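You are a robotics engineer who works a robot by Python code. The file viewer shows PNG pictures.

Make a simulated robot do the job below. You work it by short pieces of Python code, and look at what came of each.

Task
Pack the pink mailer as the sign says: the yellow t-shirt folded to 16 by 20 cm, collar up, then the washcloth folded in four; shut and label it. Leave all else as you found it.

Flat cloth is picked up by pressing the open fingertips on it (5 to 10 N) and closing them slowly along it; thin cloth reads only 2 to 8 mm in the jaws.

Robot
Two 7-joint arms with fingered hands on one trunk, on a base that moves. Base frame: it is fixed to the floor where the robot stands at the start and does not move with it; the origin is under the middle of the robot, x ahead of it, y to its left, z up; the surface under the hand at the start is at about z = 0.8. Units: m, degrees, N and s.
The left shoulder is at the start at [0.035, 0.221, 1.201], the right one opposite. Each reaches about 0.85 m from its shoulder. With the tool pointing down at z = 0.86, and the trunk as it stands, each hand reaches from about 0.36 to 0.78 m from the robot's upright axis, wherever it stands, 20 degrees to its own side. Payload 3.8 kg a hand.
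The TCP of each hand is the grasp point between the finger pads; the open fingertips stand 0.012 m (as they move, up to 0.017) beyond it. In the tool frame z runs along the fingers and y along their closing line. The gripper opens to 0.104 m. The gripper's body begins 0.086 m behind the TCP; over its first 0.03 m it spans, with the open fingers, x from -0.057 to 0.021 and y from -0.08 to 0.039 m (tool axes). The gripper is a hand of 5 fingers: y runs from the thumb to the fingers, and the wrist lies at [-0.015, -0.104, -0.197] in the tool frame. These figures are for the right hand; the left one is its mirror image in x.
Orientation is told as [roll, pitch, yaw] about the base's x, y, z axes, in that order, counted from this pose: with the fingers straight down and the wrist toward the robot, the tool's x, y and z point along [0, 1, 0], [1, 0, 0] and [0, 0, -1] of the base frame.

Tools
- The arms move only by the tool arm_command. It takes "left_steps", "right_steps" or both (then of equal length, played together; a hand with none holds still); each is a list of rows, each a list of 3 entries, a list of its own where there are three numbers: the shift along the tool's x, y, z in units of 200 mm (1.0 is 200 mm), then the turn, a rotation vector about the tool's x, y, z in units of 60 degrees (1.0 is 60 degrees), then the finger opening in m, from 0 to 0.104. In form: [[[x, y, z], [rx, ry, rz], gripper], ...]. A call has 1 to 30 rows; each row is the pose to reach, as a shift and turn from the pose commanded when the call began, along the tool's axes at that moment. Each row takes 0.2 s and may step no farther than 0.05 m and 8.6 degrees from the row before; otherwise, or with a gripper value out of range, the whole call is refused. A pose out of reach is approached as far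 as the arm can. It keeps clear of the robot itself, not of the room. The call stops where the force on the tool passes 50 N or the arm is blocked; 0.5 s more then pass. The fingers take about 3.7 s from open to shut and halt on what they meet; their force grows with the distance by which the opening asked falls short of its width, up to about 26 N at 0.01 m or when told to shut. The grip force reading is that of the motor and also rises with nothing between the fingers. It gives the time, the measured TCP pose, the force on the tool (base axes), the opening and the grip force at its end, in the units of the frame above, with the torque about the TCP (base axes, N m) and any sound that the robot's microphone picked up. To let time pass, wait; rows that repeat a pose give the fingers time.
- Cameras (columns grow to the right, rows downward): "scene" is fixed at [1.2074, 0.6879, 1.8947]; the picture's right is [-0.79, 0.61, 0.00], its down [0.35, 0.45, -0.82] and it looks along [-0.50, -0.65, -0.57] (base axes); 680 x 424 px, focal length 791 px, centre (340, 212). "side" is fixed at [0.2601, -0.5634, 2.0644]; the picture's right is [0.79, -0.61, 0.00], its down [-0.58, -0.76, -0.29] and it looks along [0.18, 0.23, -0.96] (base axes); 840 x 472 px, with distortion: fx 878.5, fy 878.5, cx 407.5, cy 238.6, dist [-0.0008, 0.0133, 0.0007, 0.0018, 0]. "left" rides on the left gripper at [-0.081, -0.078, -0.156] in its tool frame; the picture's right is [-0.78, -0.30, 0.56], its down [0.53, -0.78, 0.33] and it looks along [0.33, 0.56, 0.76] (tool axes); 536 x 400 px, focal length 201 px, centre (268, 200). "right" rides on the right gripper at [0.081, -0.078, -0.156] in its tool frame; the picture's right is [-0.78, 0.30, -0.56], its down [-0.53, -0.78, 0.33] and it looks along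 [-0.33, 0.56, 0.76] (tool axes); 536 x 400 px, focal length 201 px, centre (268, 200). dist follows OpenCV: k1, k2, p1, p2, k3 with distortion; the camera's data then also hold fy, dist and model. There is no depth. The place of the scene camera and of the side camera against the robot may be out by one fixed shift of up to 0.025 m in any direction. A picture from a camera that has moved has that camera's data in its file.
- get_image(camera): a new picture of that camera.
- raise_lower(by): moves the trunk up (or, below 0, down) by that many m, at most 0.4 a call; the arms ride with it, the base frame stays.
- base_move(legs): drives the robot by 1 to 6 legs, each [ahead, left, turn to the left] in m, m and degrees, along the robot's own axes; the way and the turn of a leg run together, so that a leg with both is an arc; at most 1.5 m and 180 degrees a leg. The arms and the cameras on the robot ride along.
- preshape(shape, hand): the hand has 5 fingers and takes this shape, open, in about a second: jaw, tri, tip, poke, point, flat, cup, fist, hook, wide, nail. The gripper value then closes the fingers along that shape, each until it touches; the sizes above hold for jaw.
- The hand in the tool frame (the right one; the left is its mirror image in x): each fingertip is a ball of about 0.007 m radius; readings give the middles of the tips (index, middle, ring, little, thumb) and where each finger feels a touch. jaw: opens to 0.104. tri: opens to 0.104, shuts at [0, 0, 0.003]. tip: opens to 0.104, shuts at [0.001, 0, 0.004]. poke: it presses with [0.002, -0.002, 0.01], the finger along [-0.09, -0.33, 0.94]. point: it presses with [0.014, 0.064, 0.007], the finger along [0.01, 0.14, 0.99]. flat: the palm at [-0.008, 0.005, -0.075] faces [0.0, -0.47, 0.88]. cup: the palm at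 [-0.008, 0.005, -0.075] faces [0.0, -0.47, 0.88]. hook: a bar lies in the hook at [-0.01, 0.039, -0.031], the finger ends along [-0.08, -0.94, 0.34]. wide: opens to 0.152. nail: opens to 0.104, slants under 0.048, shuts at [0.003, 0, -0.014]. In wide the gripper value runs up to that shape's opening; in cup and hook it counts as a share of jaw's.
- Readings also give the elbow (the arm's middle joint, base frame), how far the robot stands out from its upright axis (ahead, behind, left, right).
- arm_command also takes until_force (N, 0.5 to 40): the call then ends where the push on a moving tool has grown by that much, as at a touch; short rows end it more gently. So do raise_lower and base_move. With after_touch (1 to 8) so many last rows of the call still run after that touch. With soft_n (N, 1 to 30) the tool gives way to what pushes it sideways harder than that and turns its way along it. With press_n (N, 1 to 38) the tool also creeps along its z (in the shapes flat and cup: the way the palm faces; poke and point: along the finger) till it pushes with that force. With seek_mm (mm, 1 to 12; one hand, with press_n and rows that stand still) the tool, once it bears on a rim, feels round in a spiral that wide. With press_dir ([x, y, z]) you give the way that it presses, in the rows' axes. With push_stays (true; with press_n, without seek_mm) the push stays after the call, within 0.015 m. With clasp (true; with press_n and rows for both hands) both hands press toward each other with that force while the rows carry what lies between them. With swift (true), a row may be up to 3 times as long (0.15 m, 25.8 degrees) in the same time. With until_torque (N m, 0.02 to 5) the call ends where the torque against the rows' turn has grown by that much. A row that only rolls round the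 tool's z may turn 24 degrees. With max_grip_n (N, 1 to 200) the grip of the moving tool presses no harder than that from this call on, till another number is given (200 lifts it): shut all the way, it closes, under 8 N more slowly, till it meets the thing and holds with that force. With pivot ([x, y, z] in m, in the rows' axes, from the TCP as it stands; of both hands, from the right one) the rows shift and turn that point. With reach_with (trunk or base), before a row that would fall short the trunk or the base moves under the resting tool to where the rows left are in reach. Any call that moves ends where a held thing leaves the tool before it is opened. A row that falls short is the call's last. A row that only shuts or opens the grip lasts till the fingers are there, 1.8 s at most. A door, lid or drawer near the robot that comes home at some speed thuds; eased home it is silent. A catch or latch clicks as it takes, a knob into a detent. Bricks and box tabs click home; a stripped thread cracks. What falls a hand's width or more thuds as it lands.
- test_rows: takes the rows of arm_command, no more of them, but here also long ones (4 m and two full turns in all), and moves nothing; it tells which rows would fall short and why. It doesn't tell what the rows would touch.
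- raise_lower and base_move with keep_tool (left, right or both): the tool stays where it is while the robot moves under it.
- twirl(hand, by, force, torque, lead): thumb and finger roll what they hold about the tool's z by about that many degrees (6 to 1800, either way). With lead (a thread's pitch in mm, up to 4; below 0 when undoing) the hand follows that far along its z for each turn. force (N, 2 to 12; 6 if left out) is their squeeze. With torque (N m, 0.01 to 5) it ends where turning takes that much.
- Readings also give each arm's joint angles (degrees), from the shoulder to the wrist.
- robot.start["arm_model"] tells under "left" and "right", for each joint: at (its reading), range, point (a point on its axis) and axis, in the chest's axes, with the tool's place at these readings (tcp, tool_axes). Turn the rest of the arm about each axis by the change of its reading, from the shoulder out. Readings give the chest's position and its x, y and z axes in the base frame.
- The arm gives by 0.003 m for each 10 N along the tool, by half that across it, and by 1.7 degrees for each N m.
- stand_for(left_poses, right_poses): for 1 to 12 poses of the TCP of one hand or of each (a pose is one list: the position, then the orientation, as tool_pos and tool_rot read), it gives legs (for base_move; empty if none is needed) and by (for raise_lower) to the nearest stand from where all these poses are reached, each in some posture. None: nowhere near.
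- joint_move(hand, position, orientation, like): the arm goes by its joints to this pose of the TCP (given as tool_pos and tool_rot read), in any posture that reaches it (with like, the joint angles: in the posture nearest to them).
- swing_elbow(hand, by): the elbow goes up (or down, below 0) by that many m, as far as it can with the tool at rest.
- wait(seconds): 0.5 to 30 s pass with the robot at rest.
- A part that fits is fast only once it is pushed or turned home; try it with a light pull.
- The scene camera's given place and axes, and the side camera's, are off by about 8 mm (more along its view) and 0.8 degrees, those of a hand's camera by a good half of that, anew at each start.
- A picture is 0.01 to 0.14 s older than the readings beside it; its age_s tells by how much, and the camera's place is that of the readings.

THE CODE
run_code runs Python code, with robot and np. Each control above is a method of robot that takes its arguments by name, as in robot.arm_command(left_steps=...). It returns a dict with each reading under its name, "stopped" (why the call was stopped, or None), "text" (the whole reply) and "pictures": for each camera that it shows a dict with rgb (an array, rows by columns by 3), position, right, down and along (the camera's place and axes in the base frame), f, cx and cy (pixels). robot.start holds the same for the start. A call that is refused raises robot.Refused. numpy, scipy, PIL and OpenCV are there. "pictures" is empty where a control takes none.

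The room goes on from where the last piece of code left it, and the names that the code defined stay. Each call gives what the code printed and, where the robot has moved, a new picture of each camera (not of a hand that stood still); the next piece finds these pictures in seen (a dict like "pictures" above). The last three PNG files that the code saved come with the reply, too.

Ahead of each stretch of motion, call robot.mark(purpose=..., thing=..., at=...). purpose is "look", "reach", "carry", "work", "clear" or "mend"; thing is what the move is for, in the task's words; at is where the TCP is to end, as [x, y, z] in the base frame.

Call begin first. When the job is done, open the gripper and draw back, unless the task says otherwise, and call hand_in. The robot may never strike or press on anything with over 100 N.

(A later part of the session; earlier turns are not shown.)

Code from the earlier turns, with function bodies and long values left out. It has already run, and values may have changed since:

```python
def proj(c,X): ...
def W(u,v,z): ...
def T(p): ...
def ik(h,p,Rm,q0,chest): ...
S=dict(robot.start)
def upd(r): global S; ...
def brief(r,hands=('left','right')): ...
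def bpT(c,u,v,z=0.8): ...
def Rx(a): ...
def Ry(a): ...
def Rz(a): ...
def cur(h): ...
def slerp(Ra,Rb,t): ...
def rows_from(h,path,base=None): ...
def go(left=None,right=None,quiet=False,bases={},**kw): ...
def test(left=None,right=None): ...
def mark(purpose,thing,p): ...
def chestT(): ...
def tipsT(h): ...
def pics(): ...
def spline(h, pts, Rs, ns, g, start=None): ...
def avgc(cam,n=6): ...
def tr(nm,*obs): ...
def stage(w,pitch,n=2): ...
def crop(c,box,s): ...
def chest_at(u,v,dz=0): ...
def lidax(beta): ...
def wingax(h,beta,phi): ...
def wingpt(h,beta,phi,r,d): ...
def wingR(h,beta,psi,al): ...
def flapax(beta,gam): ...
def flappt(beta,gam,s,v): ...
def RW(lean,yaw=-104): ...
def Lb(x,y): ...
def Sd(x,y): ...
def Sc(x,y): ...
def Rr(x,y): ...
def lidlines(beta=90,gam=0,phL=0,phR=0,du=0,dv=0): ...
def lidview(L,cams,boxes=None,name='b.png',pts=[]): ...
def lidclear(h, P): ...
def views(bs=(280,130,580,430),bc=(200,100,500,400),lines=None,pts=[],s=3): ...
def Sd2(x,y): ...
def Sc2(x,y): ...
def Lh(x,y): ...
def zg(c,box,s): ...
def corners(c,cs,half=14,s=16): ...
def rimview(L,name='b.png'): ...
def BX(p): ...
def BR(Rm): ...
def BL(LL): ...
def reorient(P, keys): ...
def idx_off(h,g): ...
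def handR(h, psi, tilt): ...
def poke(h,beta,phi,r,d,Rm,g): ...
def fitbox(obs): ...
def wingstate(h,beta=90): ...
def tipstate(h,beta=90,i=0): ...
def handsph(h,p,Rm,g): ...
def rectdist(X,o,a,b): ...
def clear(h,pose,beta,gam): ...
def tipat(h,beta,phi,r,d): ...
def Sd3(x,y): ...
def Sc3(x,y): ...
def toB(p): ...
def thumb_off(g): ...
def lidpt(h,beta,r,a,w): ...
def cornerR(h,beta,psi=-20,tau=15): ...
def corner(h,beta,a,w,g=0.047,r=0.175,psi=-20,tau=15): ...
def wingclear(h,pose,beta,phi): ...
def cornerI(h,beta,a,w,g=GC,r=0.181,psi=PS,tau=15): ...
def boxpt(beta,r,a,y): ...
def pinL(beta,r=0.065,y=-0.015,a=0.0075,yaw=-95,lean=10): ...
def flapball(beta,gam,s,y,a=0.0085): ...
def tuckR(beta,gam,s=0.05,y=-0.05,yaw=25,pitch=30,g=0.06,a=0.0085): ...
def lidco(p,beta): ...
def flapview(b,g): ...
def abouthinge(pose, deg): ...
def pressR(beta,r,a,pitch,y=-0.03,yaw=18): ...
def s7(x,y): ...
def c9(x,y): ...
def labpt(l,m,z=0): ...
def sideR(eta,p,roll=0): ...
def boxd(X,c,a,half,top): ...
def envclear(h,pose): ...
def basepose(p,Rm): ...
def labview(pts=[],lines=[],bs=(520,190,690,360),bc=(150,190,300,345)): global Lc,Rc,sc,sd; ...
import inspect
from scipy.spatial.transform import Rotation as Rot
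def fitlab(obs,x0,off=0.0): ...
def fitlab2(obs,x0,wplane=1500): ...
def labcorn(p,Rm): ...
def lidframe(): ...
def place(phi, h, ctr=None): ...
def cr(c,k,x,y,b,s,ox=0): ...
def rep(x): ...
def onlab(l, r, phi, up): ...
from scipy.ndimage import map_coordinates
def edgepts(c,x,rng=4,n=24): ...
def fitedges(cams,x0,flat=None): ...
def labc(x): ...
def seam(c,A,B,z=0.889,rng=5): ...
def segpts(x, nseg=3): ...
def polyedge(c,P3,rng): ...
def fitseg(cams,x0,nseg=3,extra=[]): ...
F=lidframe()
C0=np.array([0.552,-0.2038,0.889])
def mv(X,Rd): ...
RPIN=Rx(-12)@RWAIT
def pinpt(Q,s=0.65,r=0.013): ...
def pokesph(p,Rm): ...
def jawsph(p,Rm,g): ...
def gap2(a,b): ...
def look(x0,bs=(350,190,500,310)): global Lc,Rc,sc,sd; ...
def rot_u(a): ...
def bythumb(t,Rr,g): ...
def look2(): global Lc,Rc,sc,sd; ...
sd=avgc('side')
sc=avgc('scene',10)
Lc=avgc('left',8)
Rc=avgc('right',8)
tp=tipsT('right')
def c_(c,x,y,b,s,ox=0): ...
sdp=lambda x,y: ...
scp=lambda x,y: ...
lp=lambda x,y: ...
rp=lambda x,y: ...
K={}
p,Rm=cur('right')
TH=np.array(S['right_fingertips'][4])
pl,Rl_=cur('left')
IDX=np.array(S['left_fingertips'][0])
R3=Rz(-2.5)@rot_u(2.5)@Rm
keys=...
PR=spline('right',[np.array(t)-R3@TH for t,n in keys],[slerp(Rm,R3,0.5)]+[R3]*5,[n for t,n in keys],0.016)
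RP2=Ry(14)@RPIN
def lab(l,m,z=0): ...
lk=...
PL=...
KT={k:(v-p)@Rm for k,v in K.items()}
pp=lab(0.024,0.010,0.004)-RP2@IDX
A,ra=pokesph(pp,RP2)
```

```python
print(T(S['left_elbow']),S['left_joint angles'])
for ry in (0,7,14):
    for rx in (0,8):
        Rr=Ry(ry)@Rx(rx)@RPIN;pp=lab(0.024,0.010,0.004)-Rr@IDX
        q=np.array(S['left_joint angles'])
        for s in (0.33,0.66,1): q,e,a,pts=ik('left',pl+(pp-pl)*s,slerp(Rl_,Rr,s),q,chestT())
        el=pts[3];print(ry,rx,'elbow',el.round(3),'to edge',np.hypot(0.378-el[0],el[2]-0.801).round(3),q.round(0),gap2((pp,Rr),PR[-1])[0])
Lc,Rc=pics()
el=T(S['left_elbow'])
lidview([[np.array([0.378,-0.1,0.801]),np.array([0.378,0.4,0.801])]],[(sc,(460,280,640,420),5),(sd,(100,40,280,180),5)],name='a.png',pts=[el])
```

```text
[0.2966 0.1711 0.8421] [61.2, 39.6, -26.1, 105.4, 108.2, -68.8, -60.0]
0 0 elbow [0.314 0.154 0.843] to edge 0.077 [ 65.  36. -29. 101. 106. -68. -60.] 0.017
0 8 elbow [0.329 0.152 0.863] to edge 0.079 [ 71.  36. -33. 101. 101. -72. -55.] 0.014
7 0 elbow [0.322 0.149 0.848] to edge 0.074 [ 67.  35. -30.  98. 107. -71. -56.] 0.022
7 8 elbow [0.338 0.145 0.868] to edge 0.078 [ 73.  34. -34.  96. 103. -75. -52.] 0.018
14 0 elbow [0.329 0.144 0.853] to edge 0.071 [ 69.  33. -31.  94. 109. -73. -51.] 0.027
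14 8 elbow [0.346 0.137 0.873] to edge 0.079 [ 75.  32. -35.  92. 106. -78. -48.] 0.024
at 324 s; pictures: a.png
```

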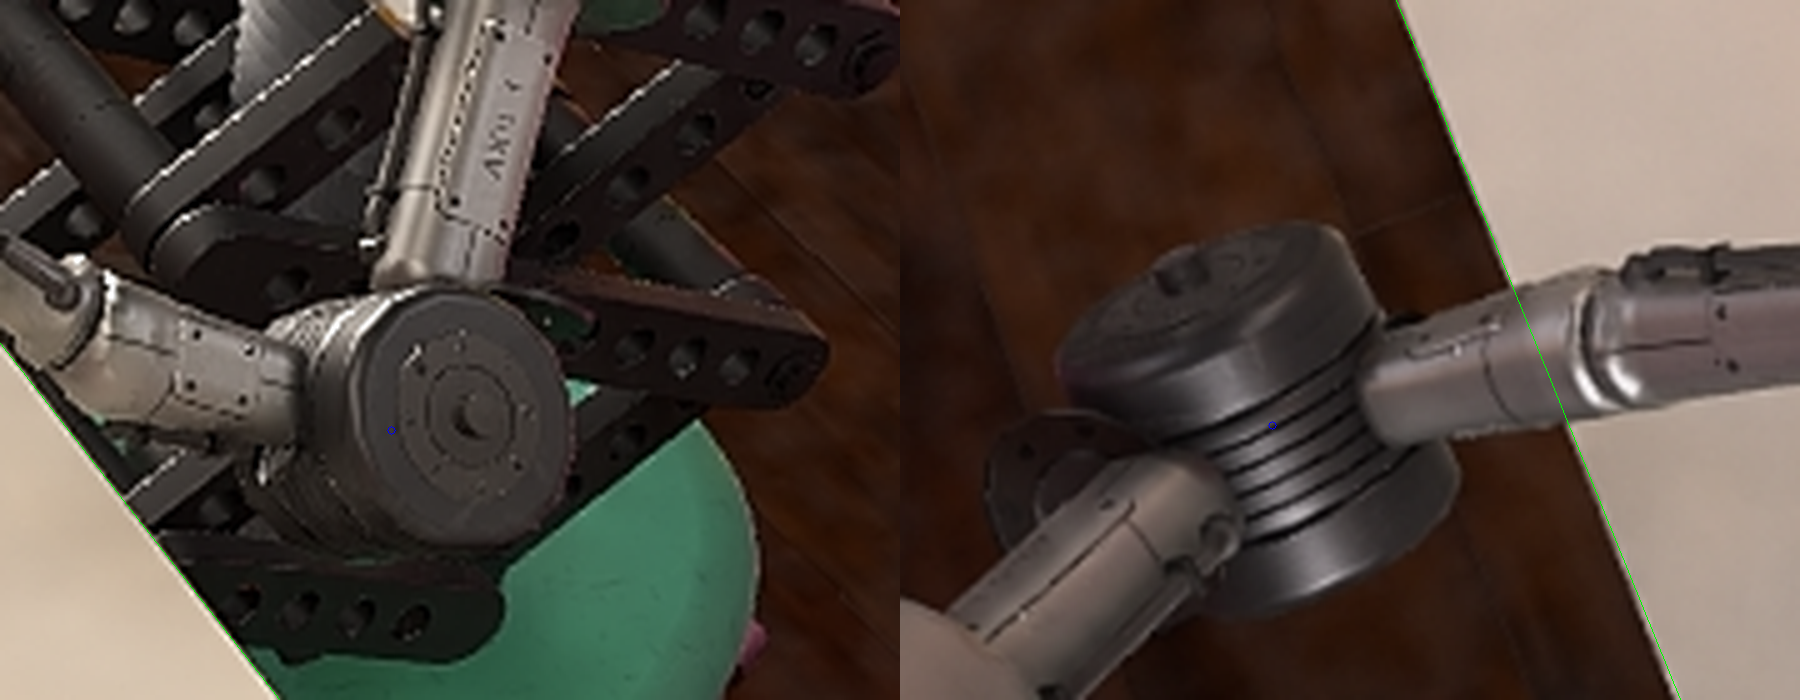

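```python
mark('mend','gift label',pl)
r=upd(robot.swing_elbow(hand='left',by=0.08));brief(r);print(T(S['left_elbow']),tipsT('left')[0],S.get('left_still pressing with'))
print(r['text'][:300])
```

```text
t 325.8 stopped: None
  left uvz [ 0.5579 -0.1728  0.8964] rpyT [  19.3  -32.5 -100.8] F [-0.4 -0.6  2.2] w 0.0 gf 0.1 q [80.1, 55.2, -53.7, 105.6, 129.3, -52.7, -70.4]
  right uvz [ 0.4966 -0.3509  0.9989] rpyT [-27.8 -45.1 103.5] F [-0.1  0.5 -0.1] w 0.0156 gf 0.0 q [147.0, 82.0, -120.0, 118.7, -1.8, 46.5, 80.4]
  | left_touch: [[-0.0035, -0.0022, 0.0087], -, -, -, -]
  | right_touch: [-, -, -, -, [-0.0024, -0.0109, 0.003]]
[0.2913 0.2217 0.922 ] [ 0.5572 -0.1751  0.8941] 3
time: 325.8
left_tool_pos: [0.4963, -0.3078, 0.8964]
left_tool_rot: [19.3, -32.5, -115.4]
left_ft_force: [-0.5, -0.5, 2.2]
left_moment: [0.05, 0.02, -0.02]
left_gripper_width: 0.0
left_finger_force: 0.1
left_shape: poke
left_fingertips: [[-0.0013, 0.0008, 0.003], [0.0087, -0.0039, -0.0469], [0.0252,
at 326 s; pictures: scene, right, side
```

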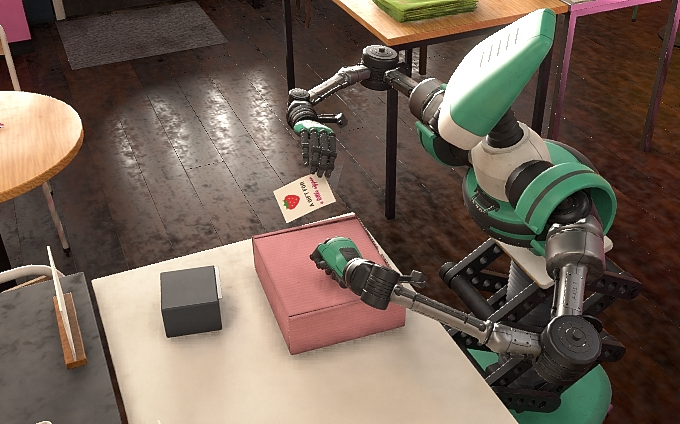

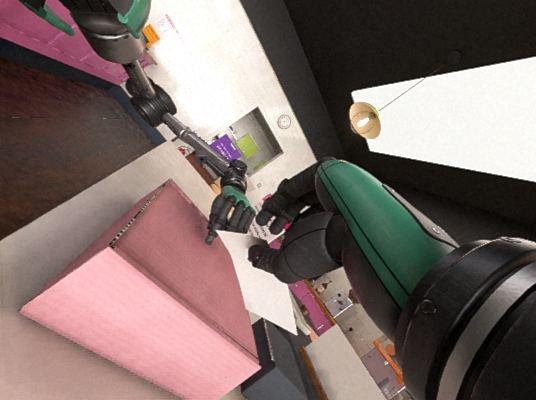

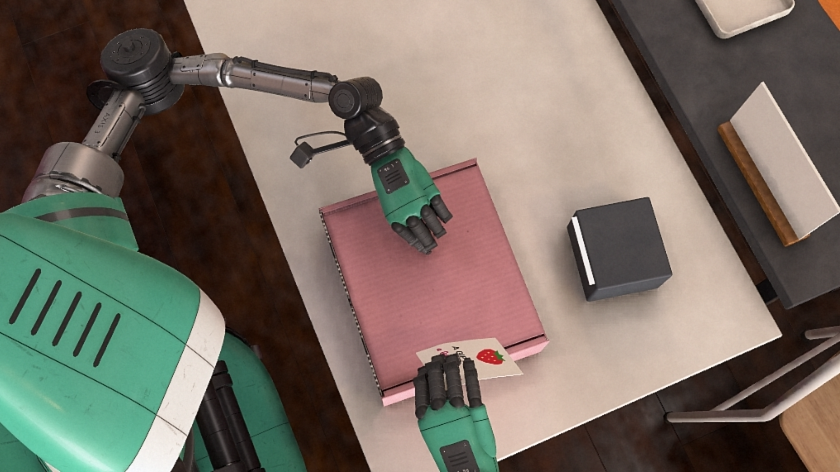

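```python
p,Rm=cur('right');TH=np.array(S['right_fingertips'][4]);pl,Rl_=cur('left');IDX=np.array(S['left_fingertips'][0]);print(TH,IDX)
PR=spline('right',[np.array(t)-R3@TH for t,n in keys],[slerp(Rm,R3,0.5)]+[R3]*5,[n for t,n in keys],0.016)
RP2=Ry(12)@Rx(4)@RPIN
lk=[((0.566,-0.162,0.922),3),((0.588,-0.138,0.945),4),((0.59,-0.138,0.946),5),((0.581,-0.170,0.937),4),(lab(0.024,0.012,0.033),3)]
RLs=[slerp(Rl_,RP2,0.3)]+[RP2]*4
PL=spline('left',[np.array(t)-Rr@IDX for (t,n),Rr in zip(lk,RLs)],RLs,[n for t,n in lk],0.0)
print(min(gap2(a,b)[0] for a,b in zip(PL,PR)),min(envclear('right',b)[0][0] for b in PR))
tt=robot.test_rows(left_steps=rows_from('left',PL),right_steps=rows_from('right',PR))['text'];print(tt[:40])
assert tt.startswith('every row')
mark('mend','gift label',PR[-1][0])
r=go(left=PL,right=PR)
print(T(S['left_elbow']),tipsT('left')[0].round(4),tipsT('right')[4].round(4))
look2()
```

```text
[-0.0002 -0.0177  0.0036] [-0.0013  0.0008  0.003 ]
0.027 0.007
every row is in reach
left fingertips at
t 330.7 stopped: None
  left uvz [ 0.578  -0.1908  0.924 ] rpyT [  4.7 -29.6 -93. ] F [-0.2 -0.1  0.5] w 0.0 gf 0.1 q [90.6, 45.4, -57.3, 93.9, 126.4, -62.4, -55.0]
  right uvz [ 0.5022 -0.2104  0.9205] rpyT [-28.8 -47.8 101.8] F [-0.3  0.2 -0.4] w 0.0179 gf 0.2 q [117.1, 63.4, -104.4, 124.4, 17.9, 19.4, 50.4]
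  | right_touch: [-, -, -, -, [-0.0039, -0.0114, 0.0012]]
  | left joints allow a turn about the tool's z of: [130.0, -210.0]
  | right joints allow a turn about the tool's z of: [20.0, -240.0]
[0.3369 0.1859 0.9409] [ 0.5749 -0.1921  0.9214] [ 0.5059 -0.2203  0.9047]
(34, np.float64(-3.83), np.float64(-0.074))
(36, np.float64(-4.16), np.float64(-0.3335))
at 331 s; pictures: scene, right, left, side, a.png
```

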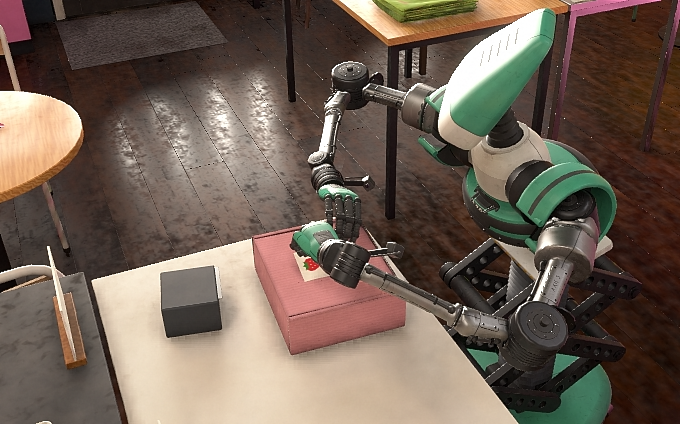

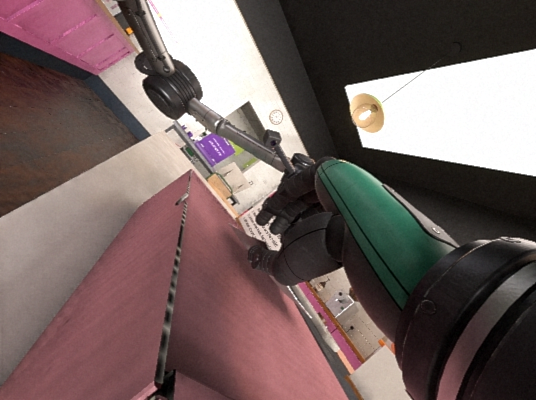

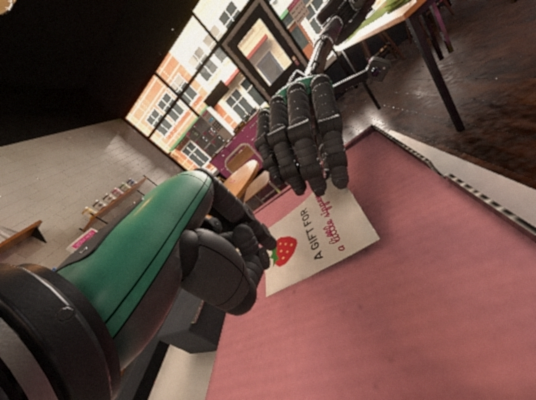

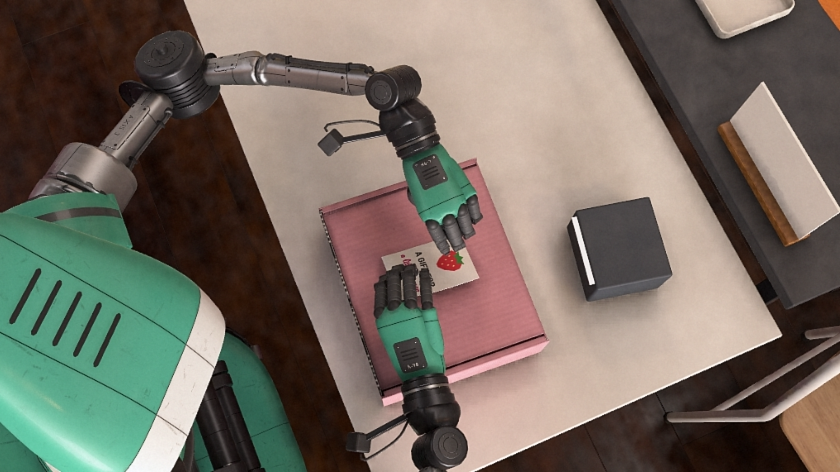

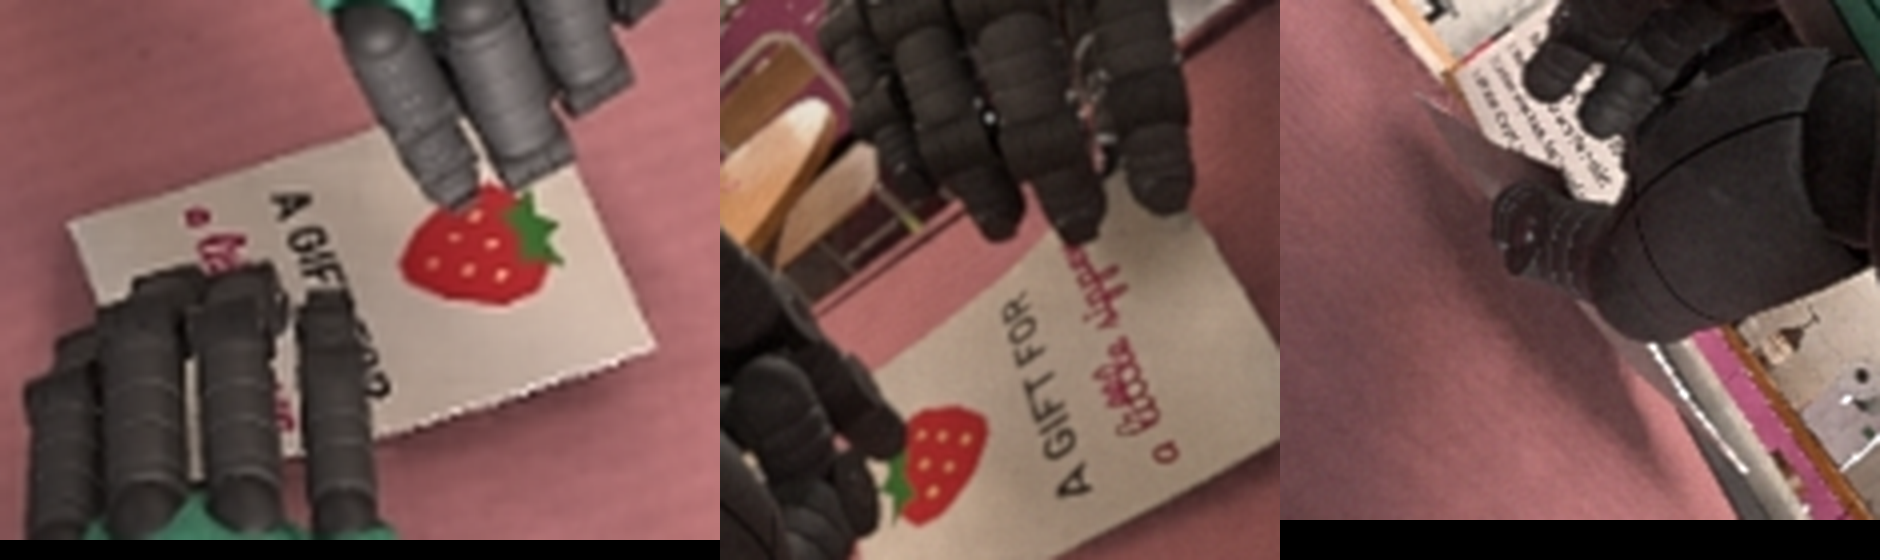

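```python
Lc=avgc('left',6);Rc=avgc('right',6)
lidview([],[(Lc,(245,175,395,310),7),(sc,(285,240,345,295),12)],name='b.png')
x0=np.r_[0.55,-0.198,0.902,Rot.from_matrix(Rz(-4)@Ry(5)@Rx(-10)).as_rotvec()]
obs=[(sd,'NL',381,257),(sd,'FR',479.5,277.8),(Lc,'NL',380,238),(Lc,'FL',266.5,296.5),(Rc,'NL',229.25,223),(Rc,'FR',311.75,317.5),(sc,'FL',305,281)]
xa,res=fitlab(obs,x0);print(res.tolist());p,Rm=cur('right');rep(xa)
xe=fitedges([sd,sc,Lc],xa);rep(xe)
tr('NL',(sd,381,257),(Lc,380,238),(Rc,229.25,223));tr('FR',(sd,479.5,277.8),(Rc,311.75,317.5));tr('FL',(Lc,266.5,296.5),(sc,305,281))
lidview([labc(xe)],[(sd,(370,220,490,310),6),(Lc,(245,175,395,310),4),(Rc,(195,200,345,330),4)],name='a.png')
```

```text
[[0.3, 1.0], [-0.1, 1.6], [-0.3, 0.1], [-0.7, 0.7], [-0.4, -1.0], [0.2, -0.6], [-0.3, 1.2]]
axes l [ 0.996 -0.079 -0.045] n [0.062 0.226 0.972] yaw -4.6
{'NL': [0.4976, -0.1578, 0.8946], 'FL': [0.6115, -0.1669, 0.8895], 'FR': [0.6064, -0.2409, 0.9071], 'NR': [0.4925, -0.2318, 0.9122]}
tips in label [[-0.0577, -0.0076, 0.0225], [-0.0415, -0.0104, 0.0288], [-0.028, -0.0157, 0.0358], [-0.0172, -0.0284, 0.0483], [-0.0444, -0.0243, -0.0038]]
in tool [-0.0381 -0.0141  0.0366] [[-0.926, 0.177, -0.334], [-0.222, 0.458, 0.861], [0.306, 0.871, -0.385]]
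n [[16, 17, 12, 6], [10, 24, 0, 0], [15, 6, 16, 8]] rms 0.43
axes l [ 0.995 -0.081 -0.051] n [0.069 0.23  0.971] yaw -4.6
{'NL': [0.4979, -0.1568, 0.8947], 'FL': [0.6117, -0.1661, 0.8888], 'FR': [0.6066, -0.24, 0.9067], 'NR': [0.4928, -0.2307, 0.9125]}
tips in label [[-0.058, -0.0086, 0.022], [-0.0418, -0.0115, 0.0284], [-0.0283, -0.0168, 0.0355], [-0.0176, -0.0296, 0.048], [-0.0445, -0.0253, -0.0043]]
in tool [-0.0382 -0.0137  0.0374] [[-0.924, 0.179, -0.339], [-0.228, 0.455, 0.861], [0.308, 0.873, -0.379]]
NL [ 0.4981 -0.1572  0.8947] [0.001, 0.0007, 0.0012]
FR [ 0.6079 -0.2395  0.9064] [0.0008, 0.0008]
FL [ 0.6103 -0.1675  0.8906] [0.001, 0.001]
at 331 s; pictures: b.png, a.png
```

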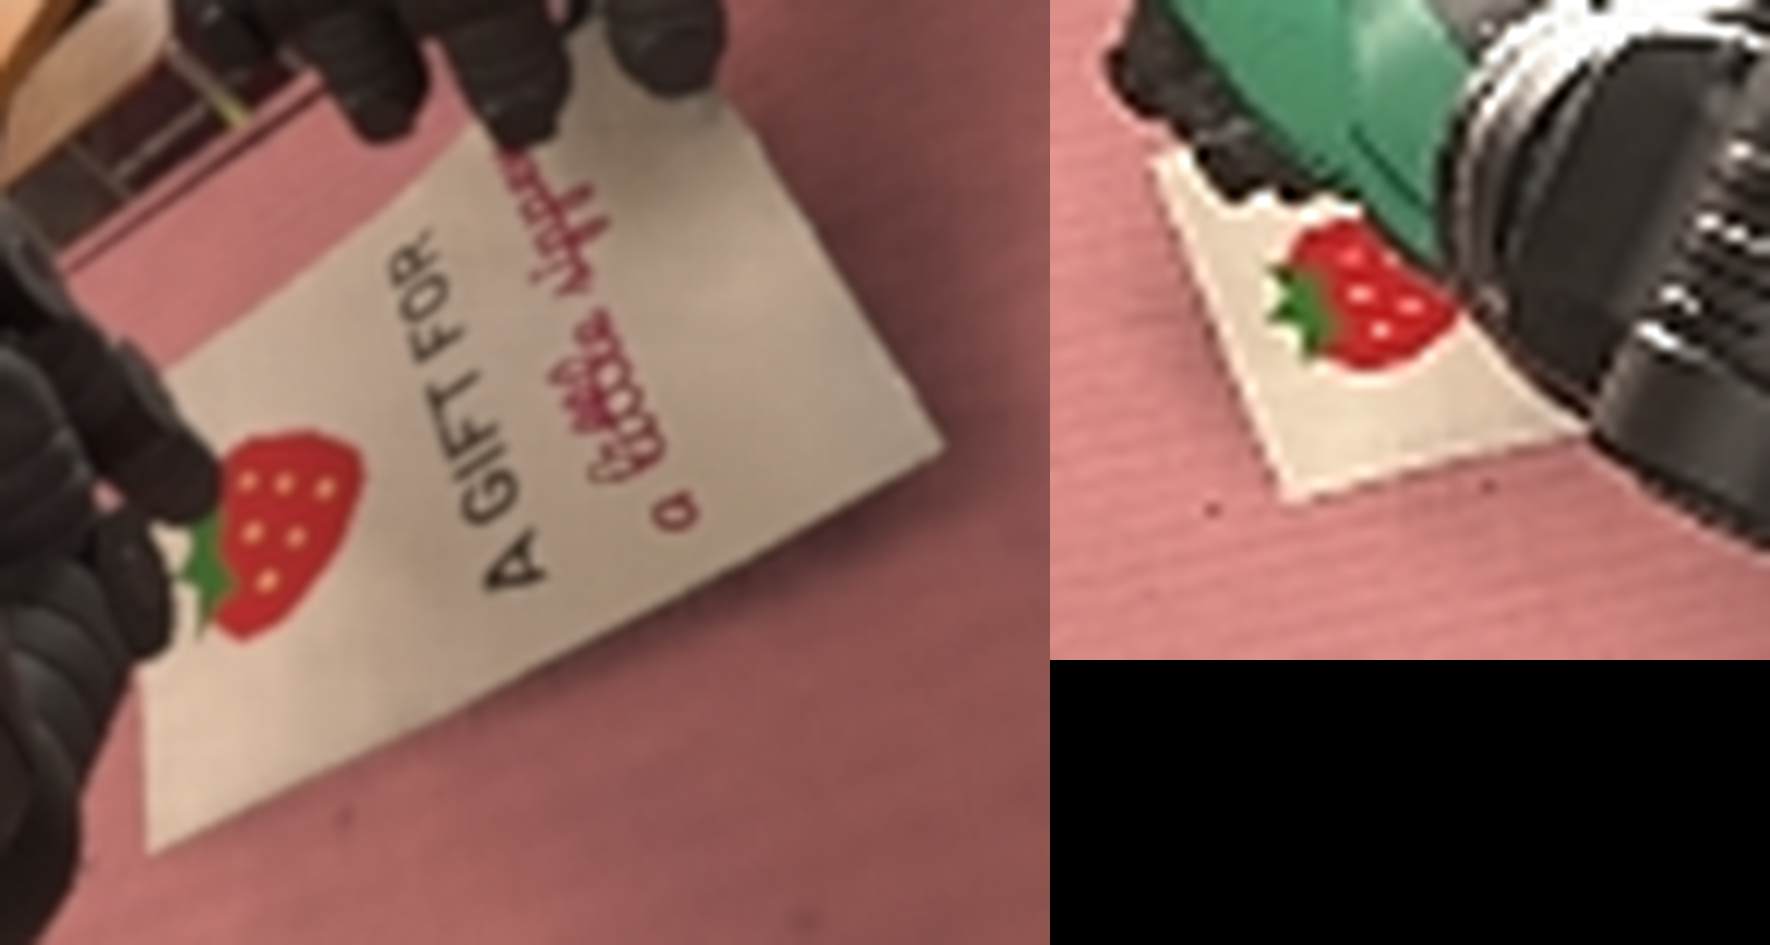

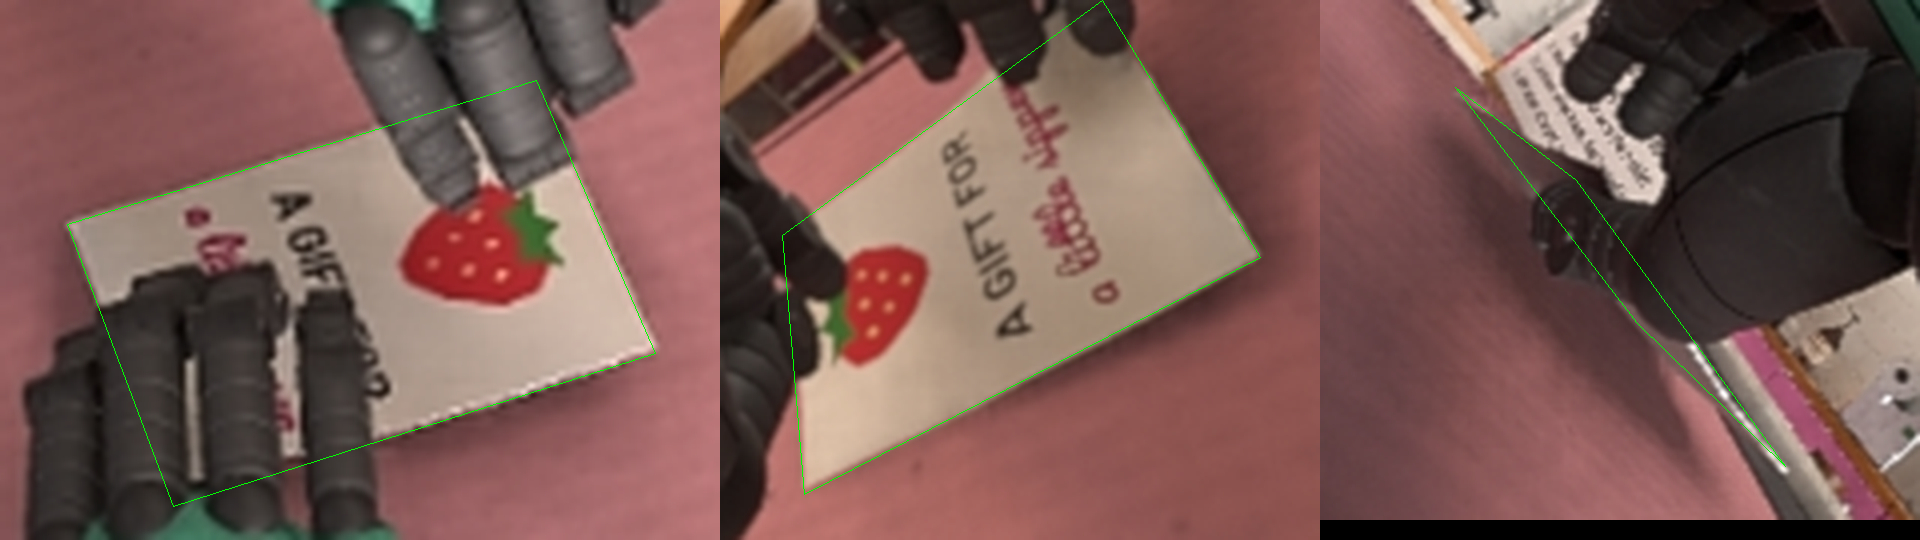

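```python
pl,Rl_=cur('left');IDX=np.array(S['left_fingertips'][0])
tgt=np.array([0.574,-0.192,0.913])-Rl_@IDX
PL=[(pl+(tgt-pl)*0.5,Rl_,0.0)]+[(tgt,Rl_,0.0)]*11
mark('work','gift label',np.array([0.574,-0.192,0.893])-Rl_@IDX)
r=go(left=PL,press_n=9,press_dir=[float(a) for a in Rl_.T@np.array([0,0,-1.0])],push_stays=True)
print(S.get('left_mean force'),tipsT('left')[0].round(4),tipsT('right')[4].round(4),T(S['left_elbow']))
def look2():
    global Lc,Rc,sd,sc
    Lc,Rc=pics();sd=avgc('side');sc=avgc('scene')
    lidview([],[(sd,(365,220,495,315),6),(Lc,(240,160,390,310),4),(Rc,(195,200,345,330),4)],name='a.png')
    for yy in (0.127,-0.127): print(seam(sd,boxpt(0,0,0,yy),boxpt(0,0.23,0,yy)))
look2()
```

```text
t 333.6 stopped: None
  left uvz [ 0.5768 -0.1906  0.896 ] rpyT [  4.9 -30.  -93.1] F [1.  0.6 8.7] w 0.0 gf 0.1 q [86.6, 46.0, -57.1, 94.8, 125.8, -60.7, -57.9]
  right uvz [ 0.5018 -0.2101  0.9206] rpyT [-28.8 -47.8 101.8] F [ 0.7  0.4 -0.7] w 0.0175 gf 0.1 q [117.0, 63.3, -104.4, 124.4, 17.9, 19.4, 50.3]
  | left_touch: [[-0.0038, 0.002, 0.0102], -, -, -, -]
  | right_touch: [-, -, -, -, [-0.003, -0.011, 0.003]]
  | left joints allow a turn about the tool's z of: [130.0, -240.0]
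[0.2, 0.58, 5.76] [ 0.5755 -0.1932  0.8935] [ 0.5055 -0.22    0.9048] [0.3303 0.1882 0.9269]
(27, np.float64(-3.69), np.float64(-0.0743))
(36, np.float64(-4.15), np.float64(-0.3335))
at 334 s; pictures: scene, left, side, a.png
```

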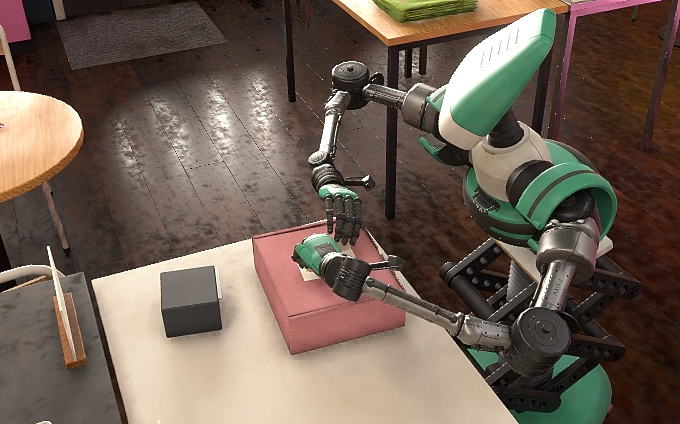

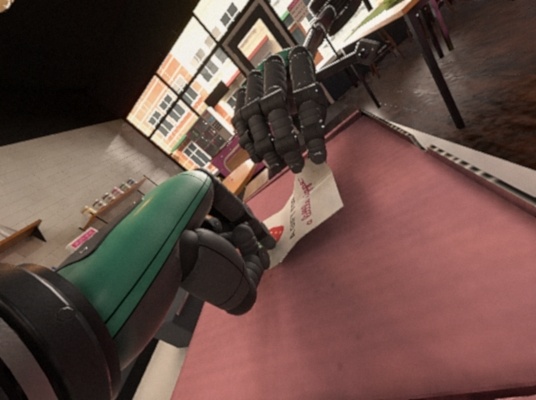

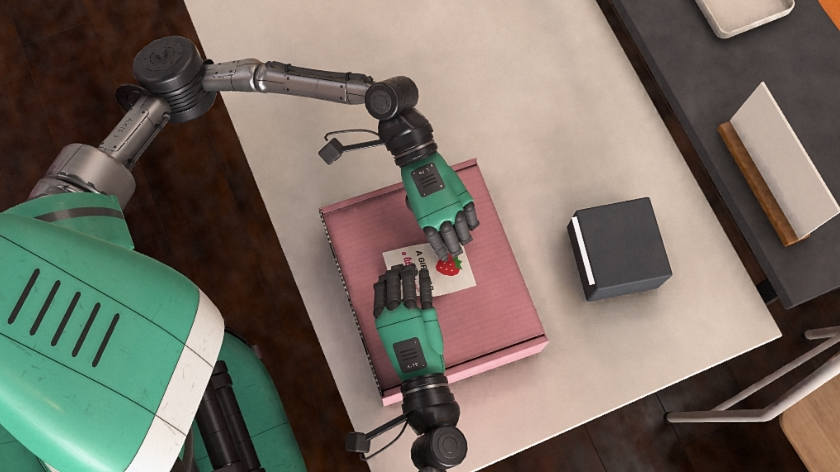

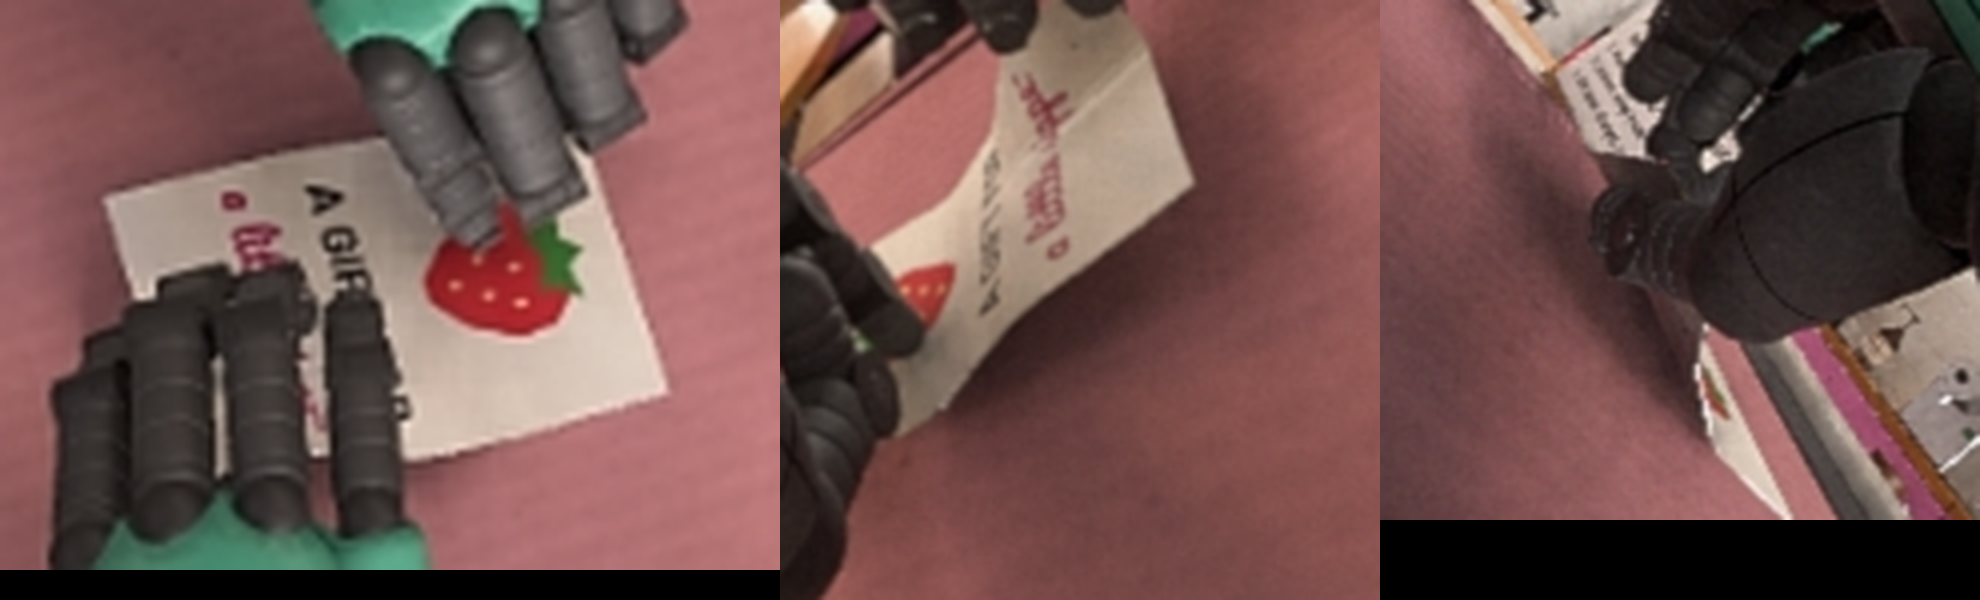

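```python
def linept(c,A,B,z=0.888,rng=3,n=20):
    im=c['rgb'].astype(float)[...,1];A=np.array(A,float);B=np.array(B,float);d=(B-A)/np.linalg.norm(B-A);nn=np.array([-d[1],d[0]]);o=[]
    for t in np.linspace(0.08,0.92,n):
        q=A+(B-A)*t;s=np.arange(-rng,rng+.01,0.2);P=q[None]+s[:,None]*nn[None];g=map_coordinates(im,[P[:,1]-0.5,P[:,0]-0.5],order=1)
        mid=(g[:3].mean()+g[-3:].mean())/2;i=np.where((g[:-1]-mid)*(g[1:]-mid)<0)[0]
        if len(i)!=1: continue
        i=i[0];qq=q+nn*(s[i]+0.2*(g[i]-mid)/(g[i]-g[i+1]));o.append(bpT(c,qq[0],qq[1],z))
    o=np.array(o);u,s_,vt=np.linalg.svd(o[:,:2]-o[:,:2].mean(0));a=np.degrees(np.arctan2(vt[0,1],vt[0,0]));return len(o),round((a+45)%90-45,1),o.mean(0).round(4)
sp=lambda x,y:(365+x/6,220+y/6)
print('far edge',linept(sd,sp(597,160),sp(667,394)));print('right edge far third',linept(sd,sp(520,430),sp(667,394)))
print('FR',bpT(sd,*sp(667,394),0.889));tr('FR',(sd,*sp(667,394)),(Rc,195+(1793-1380)/4,200+522/4))
tr('NL',(sd,*sp(104,197)),(Lc,240+(1195-780)/4,160+184/4))
lidview([],[(sd,(375,230,485,305),9),(sc,(285,240,365,295),10)],name='a.png')
lidview([],[(Lc,(255,155,355,280),8),(Rc,(225,215,335,345),8)],name='b.png')
```

```text
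far edge (20, np.float64(-6.8), array([ 0.6062, -0.215 ,  0.888 ]))
right edge far third (20, np.float64(-6.6), array([ 0.5848, -0.2413,  0.888 ]))
FR [ 0.6019 -0.2435  0.889 ]
FR [ 0.6023 -0.2438  0.888 ] [0.0005, 0.0005]
NL [ 0.5004 -0.155   0.9073] [0.0003, 0.0003]
at 334 s; pictures: a.png, b.png
```

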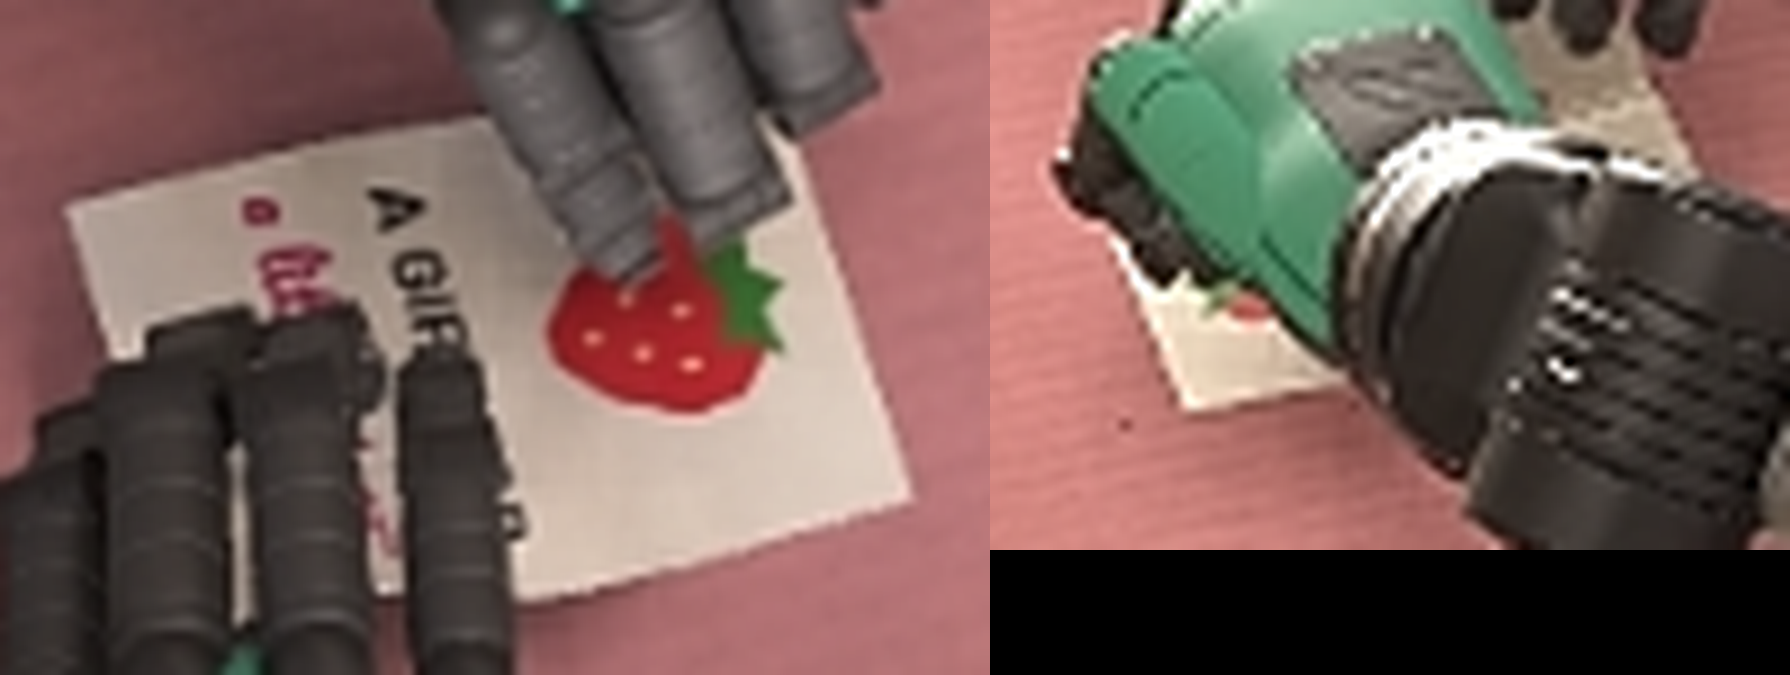

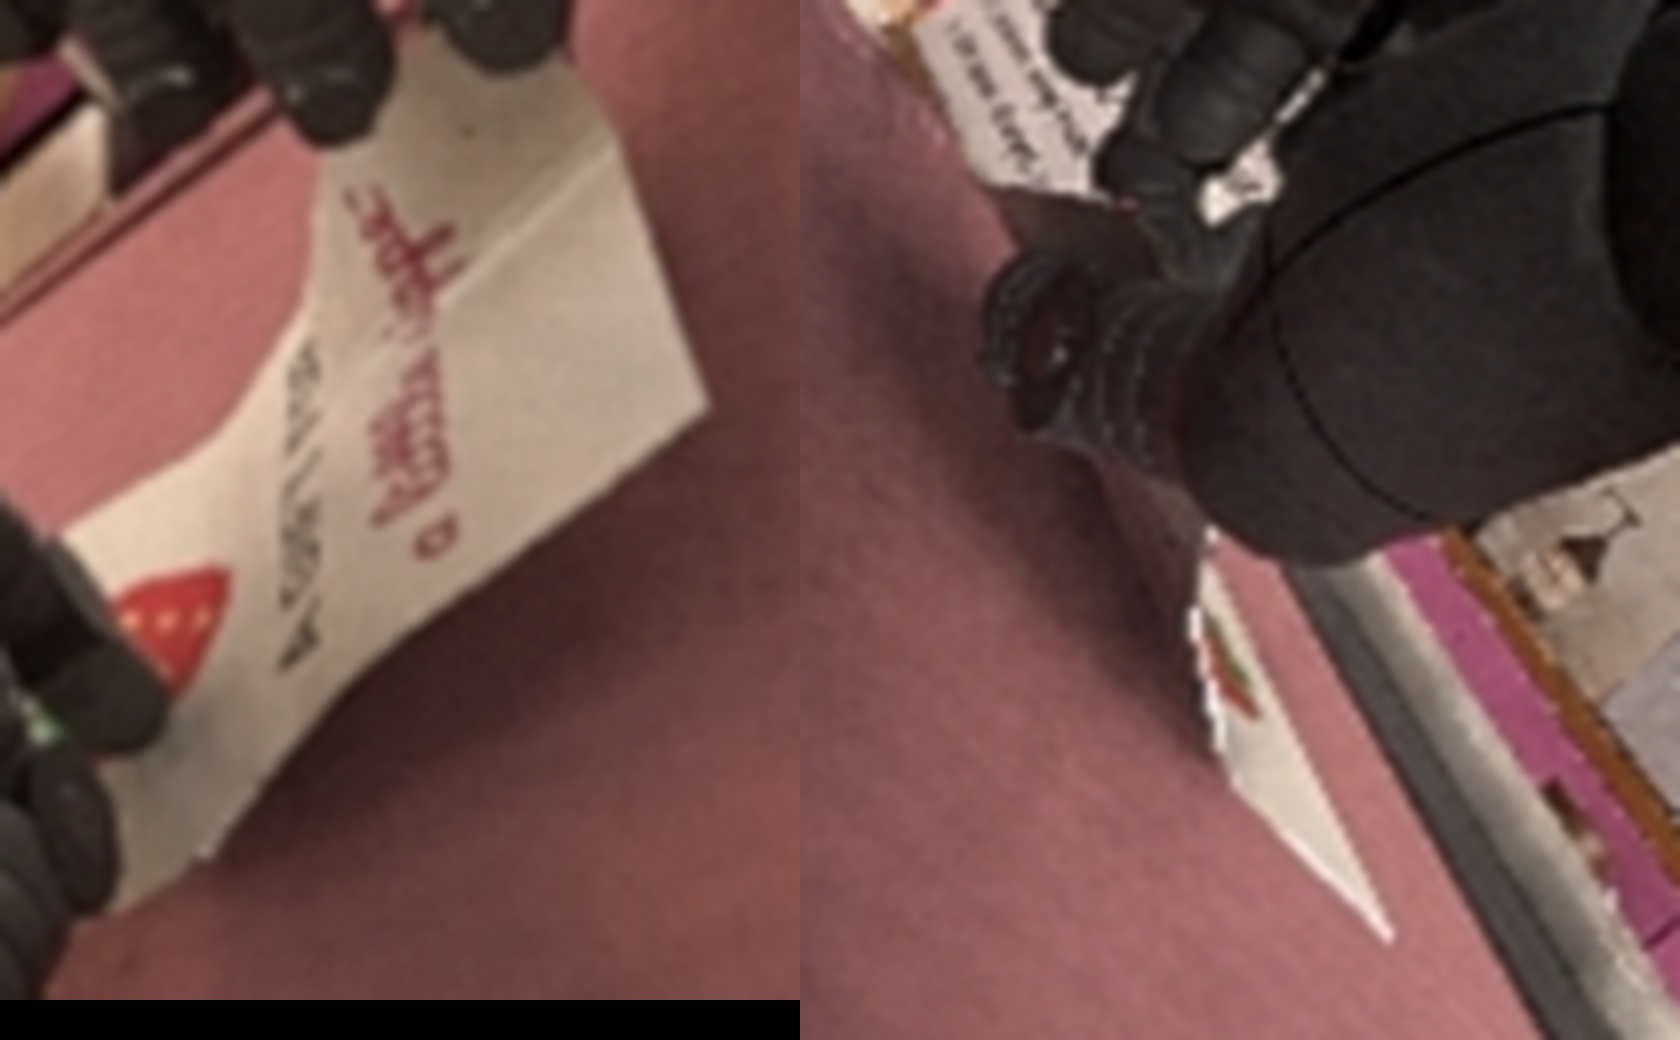

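```python
p,Rm=cur('right');th=tipsT('right')[4];fg=tipsT('left')[0];TH=np.array(S['right_fingertips'][4])
d=(th-fg)[:2];r0=np.linalg.norm(d);b0=np.arctan2(d[1],d[0])
PR=[]
for i in range(1,13):
    b=b0+np.radians(2.7)*min(i/3,1);rr=r0+0.002*i
    t=np.array([fg[0]+rr*np.cos(b),fg[1]+rr*np.sin(b),th[2]-0.004*min(i/3,1)])
    PR.append((p+t-th,Rm,0.016))
print(envclear('right',PR[-1]))
mark('mend','gift label',PR[-1][0])
r=go(right=PR,until_force=4.5)
print(tipsT('left')[0].round(4),tipsT('right')[4].round(4))
look2()
```

```text
[(0.004, 4), (0.258, 3), (0.095, 4), (0.25, 3)]
t 336.4 stopped: None
  left uvz [ 0.5766 -0.1909  0.896 ] rpyT [  4.9 -30.  -93.1] F [0.6 0.2 8.2] w 0.0 gf 0.1 q [86.6, 46.0, -57.1, 94.8, 125.7, -60.7, -57.9]
  right uvz [ 0.4809 -0.2234  0.9164] rpyT [-28.9 -47.8 101.8] F [-0.2  0.   0. ] w 0.0148 gf 0.0 q [117.1, 68.3, -105.5, 128.9, 16.4, 19.6, 50.3]
  | left_touch: [[-0.0041, 0.001, 0.0093], -, -, -, -]
  | right joints allow a turn about the tool's z of: [20.0, -220.0]
[ 0.5754 -0.1936  0.8935] [ 0.484  -0.2314  0.9026]
(34, np.float64(-3.77), np.float64(-0.0744))
(41, np.float64(-4.15), np.float64(-0.3335))
at 336 s; pictures: scene, right, side, a.png
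```

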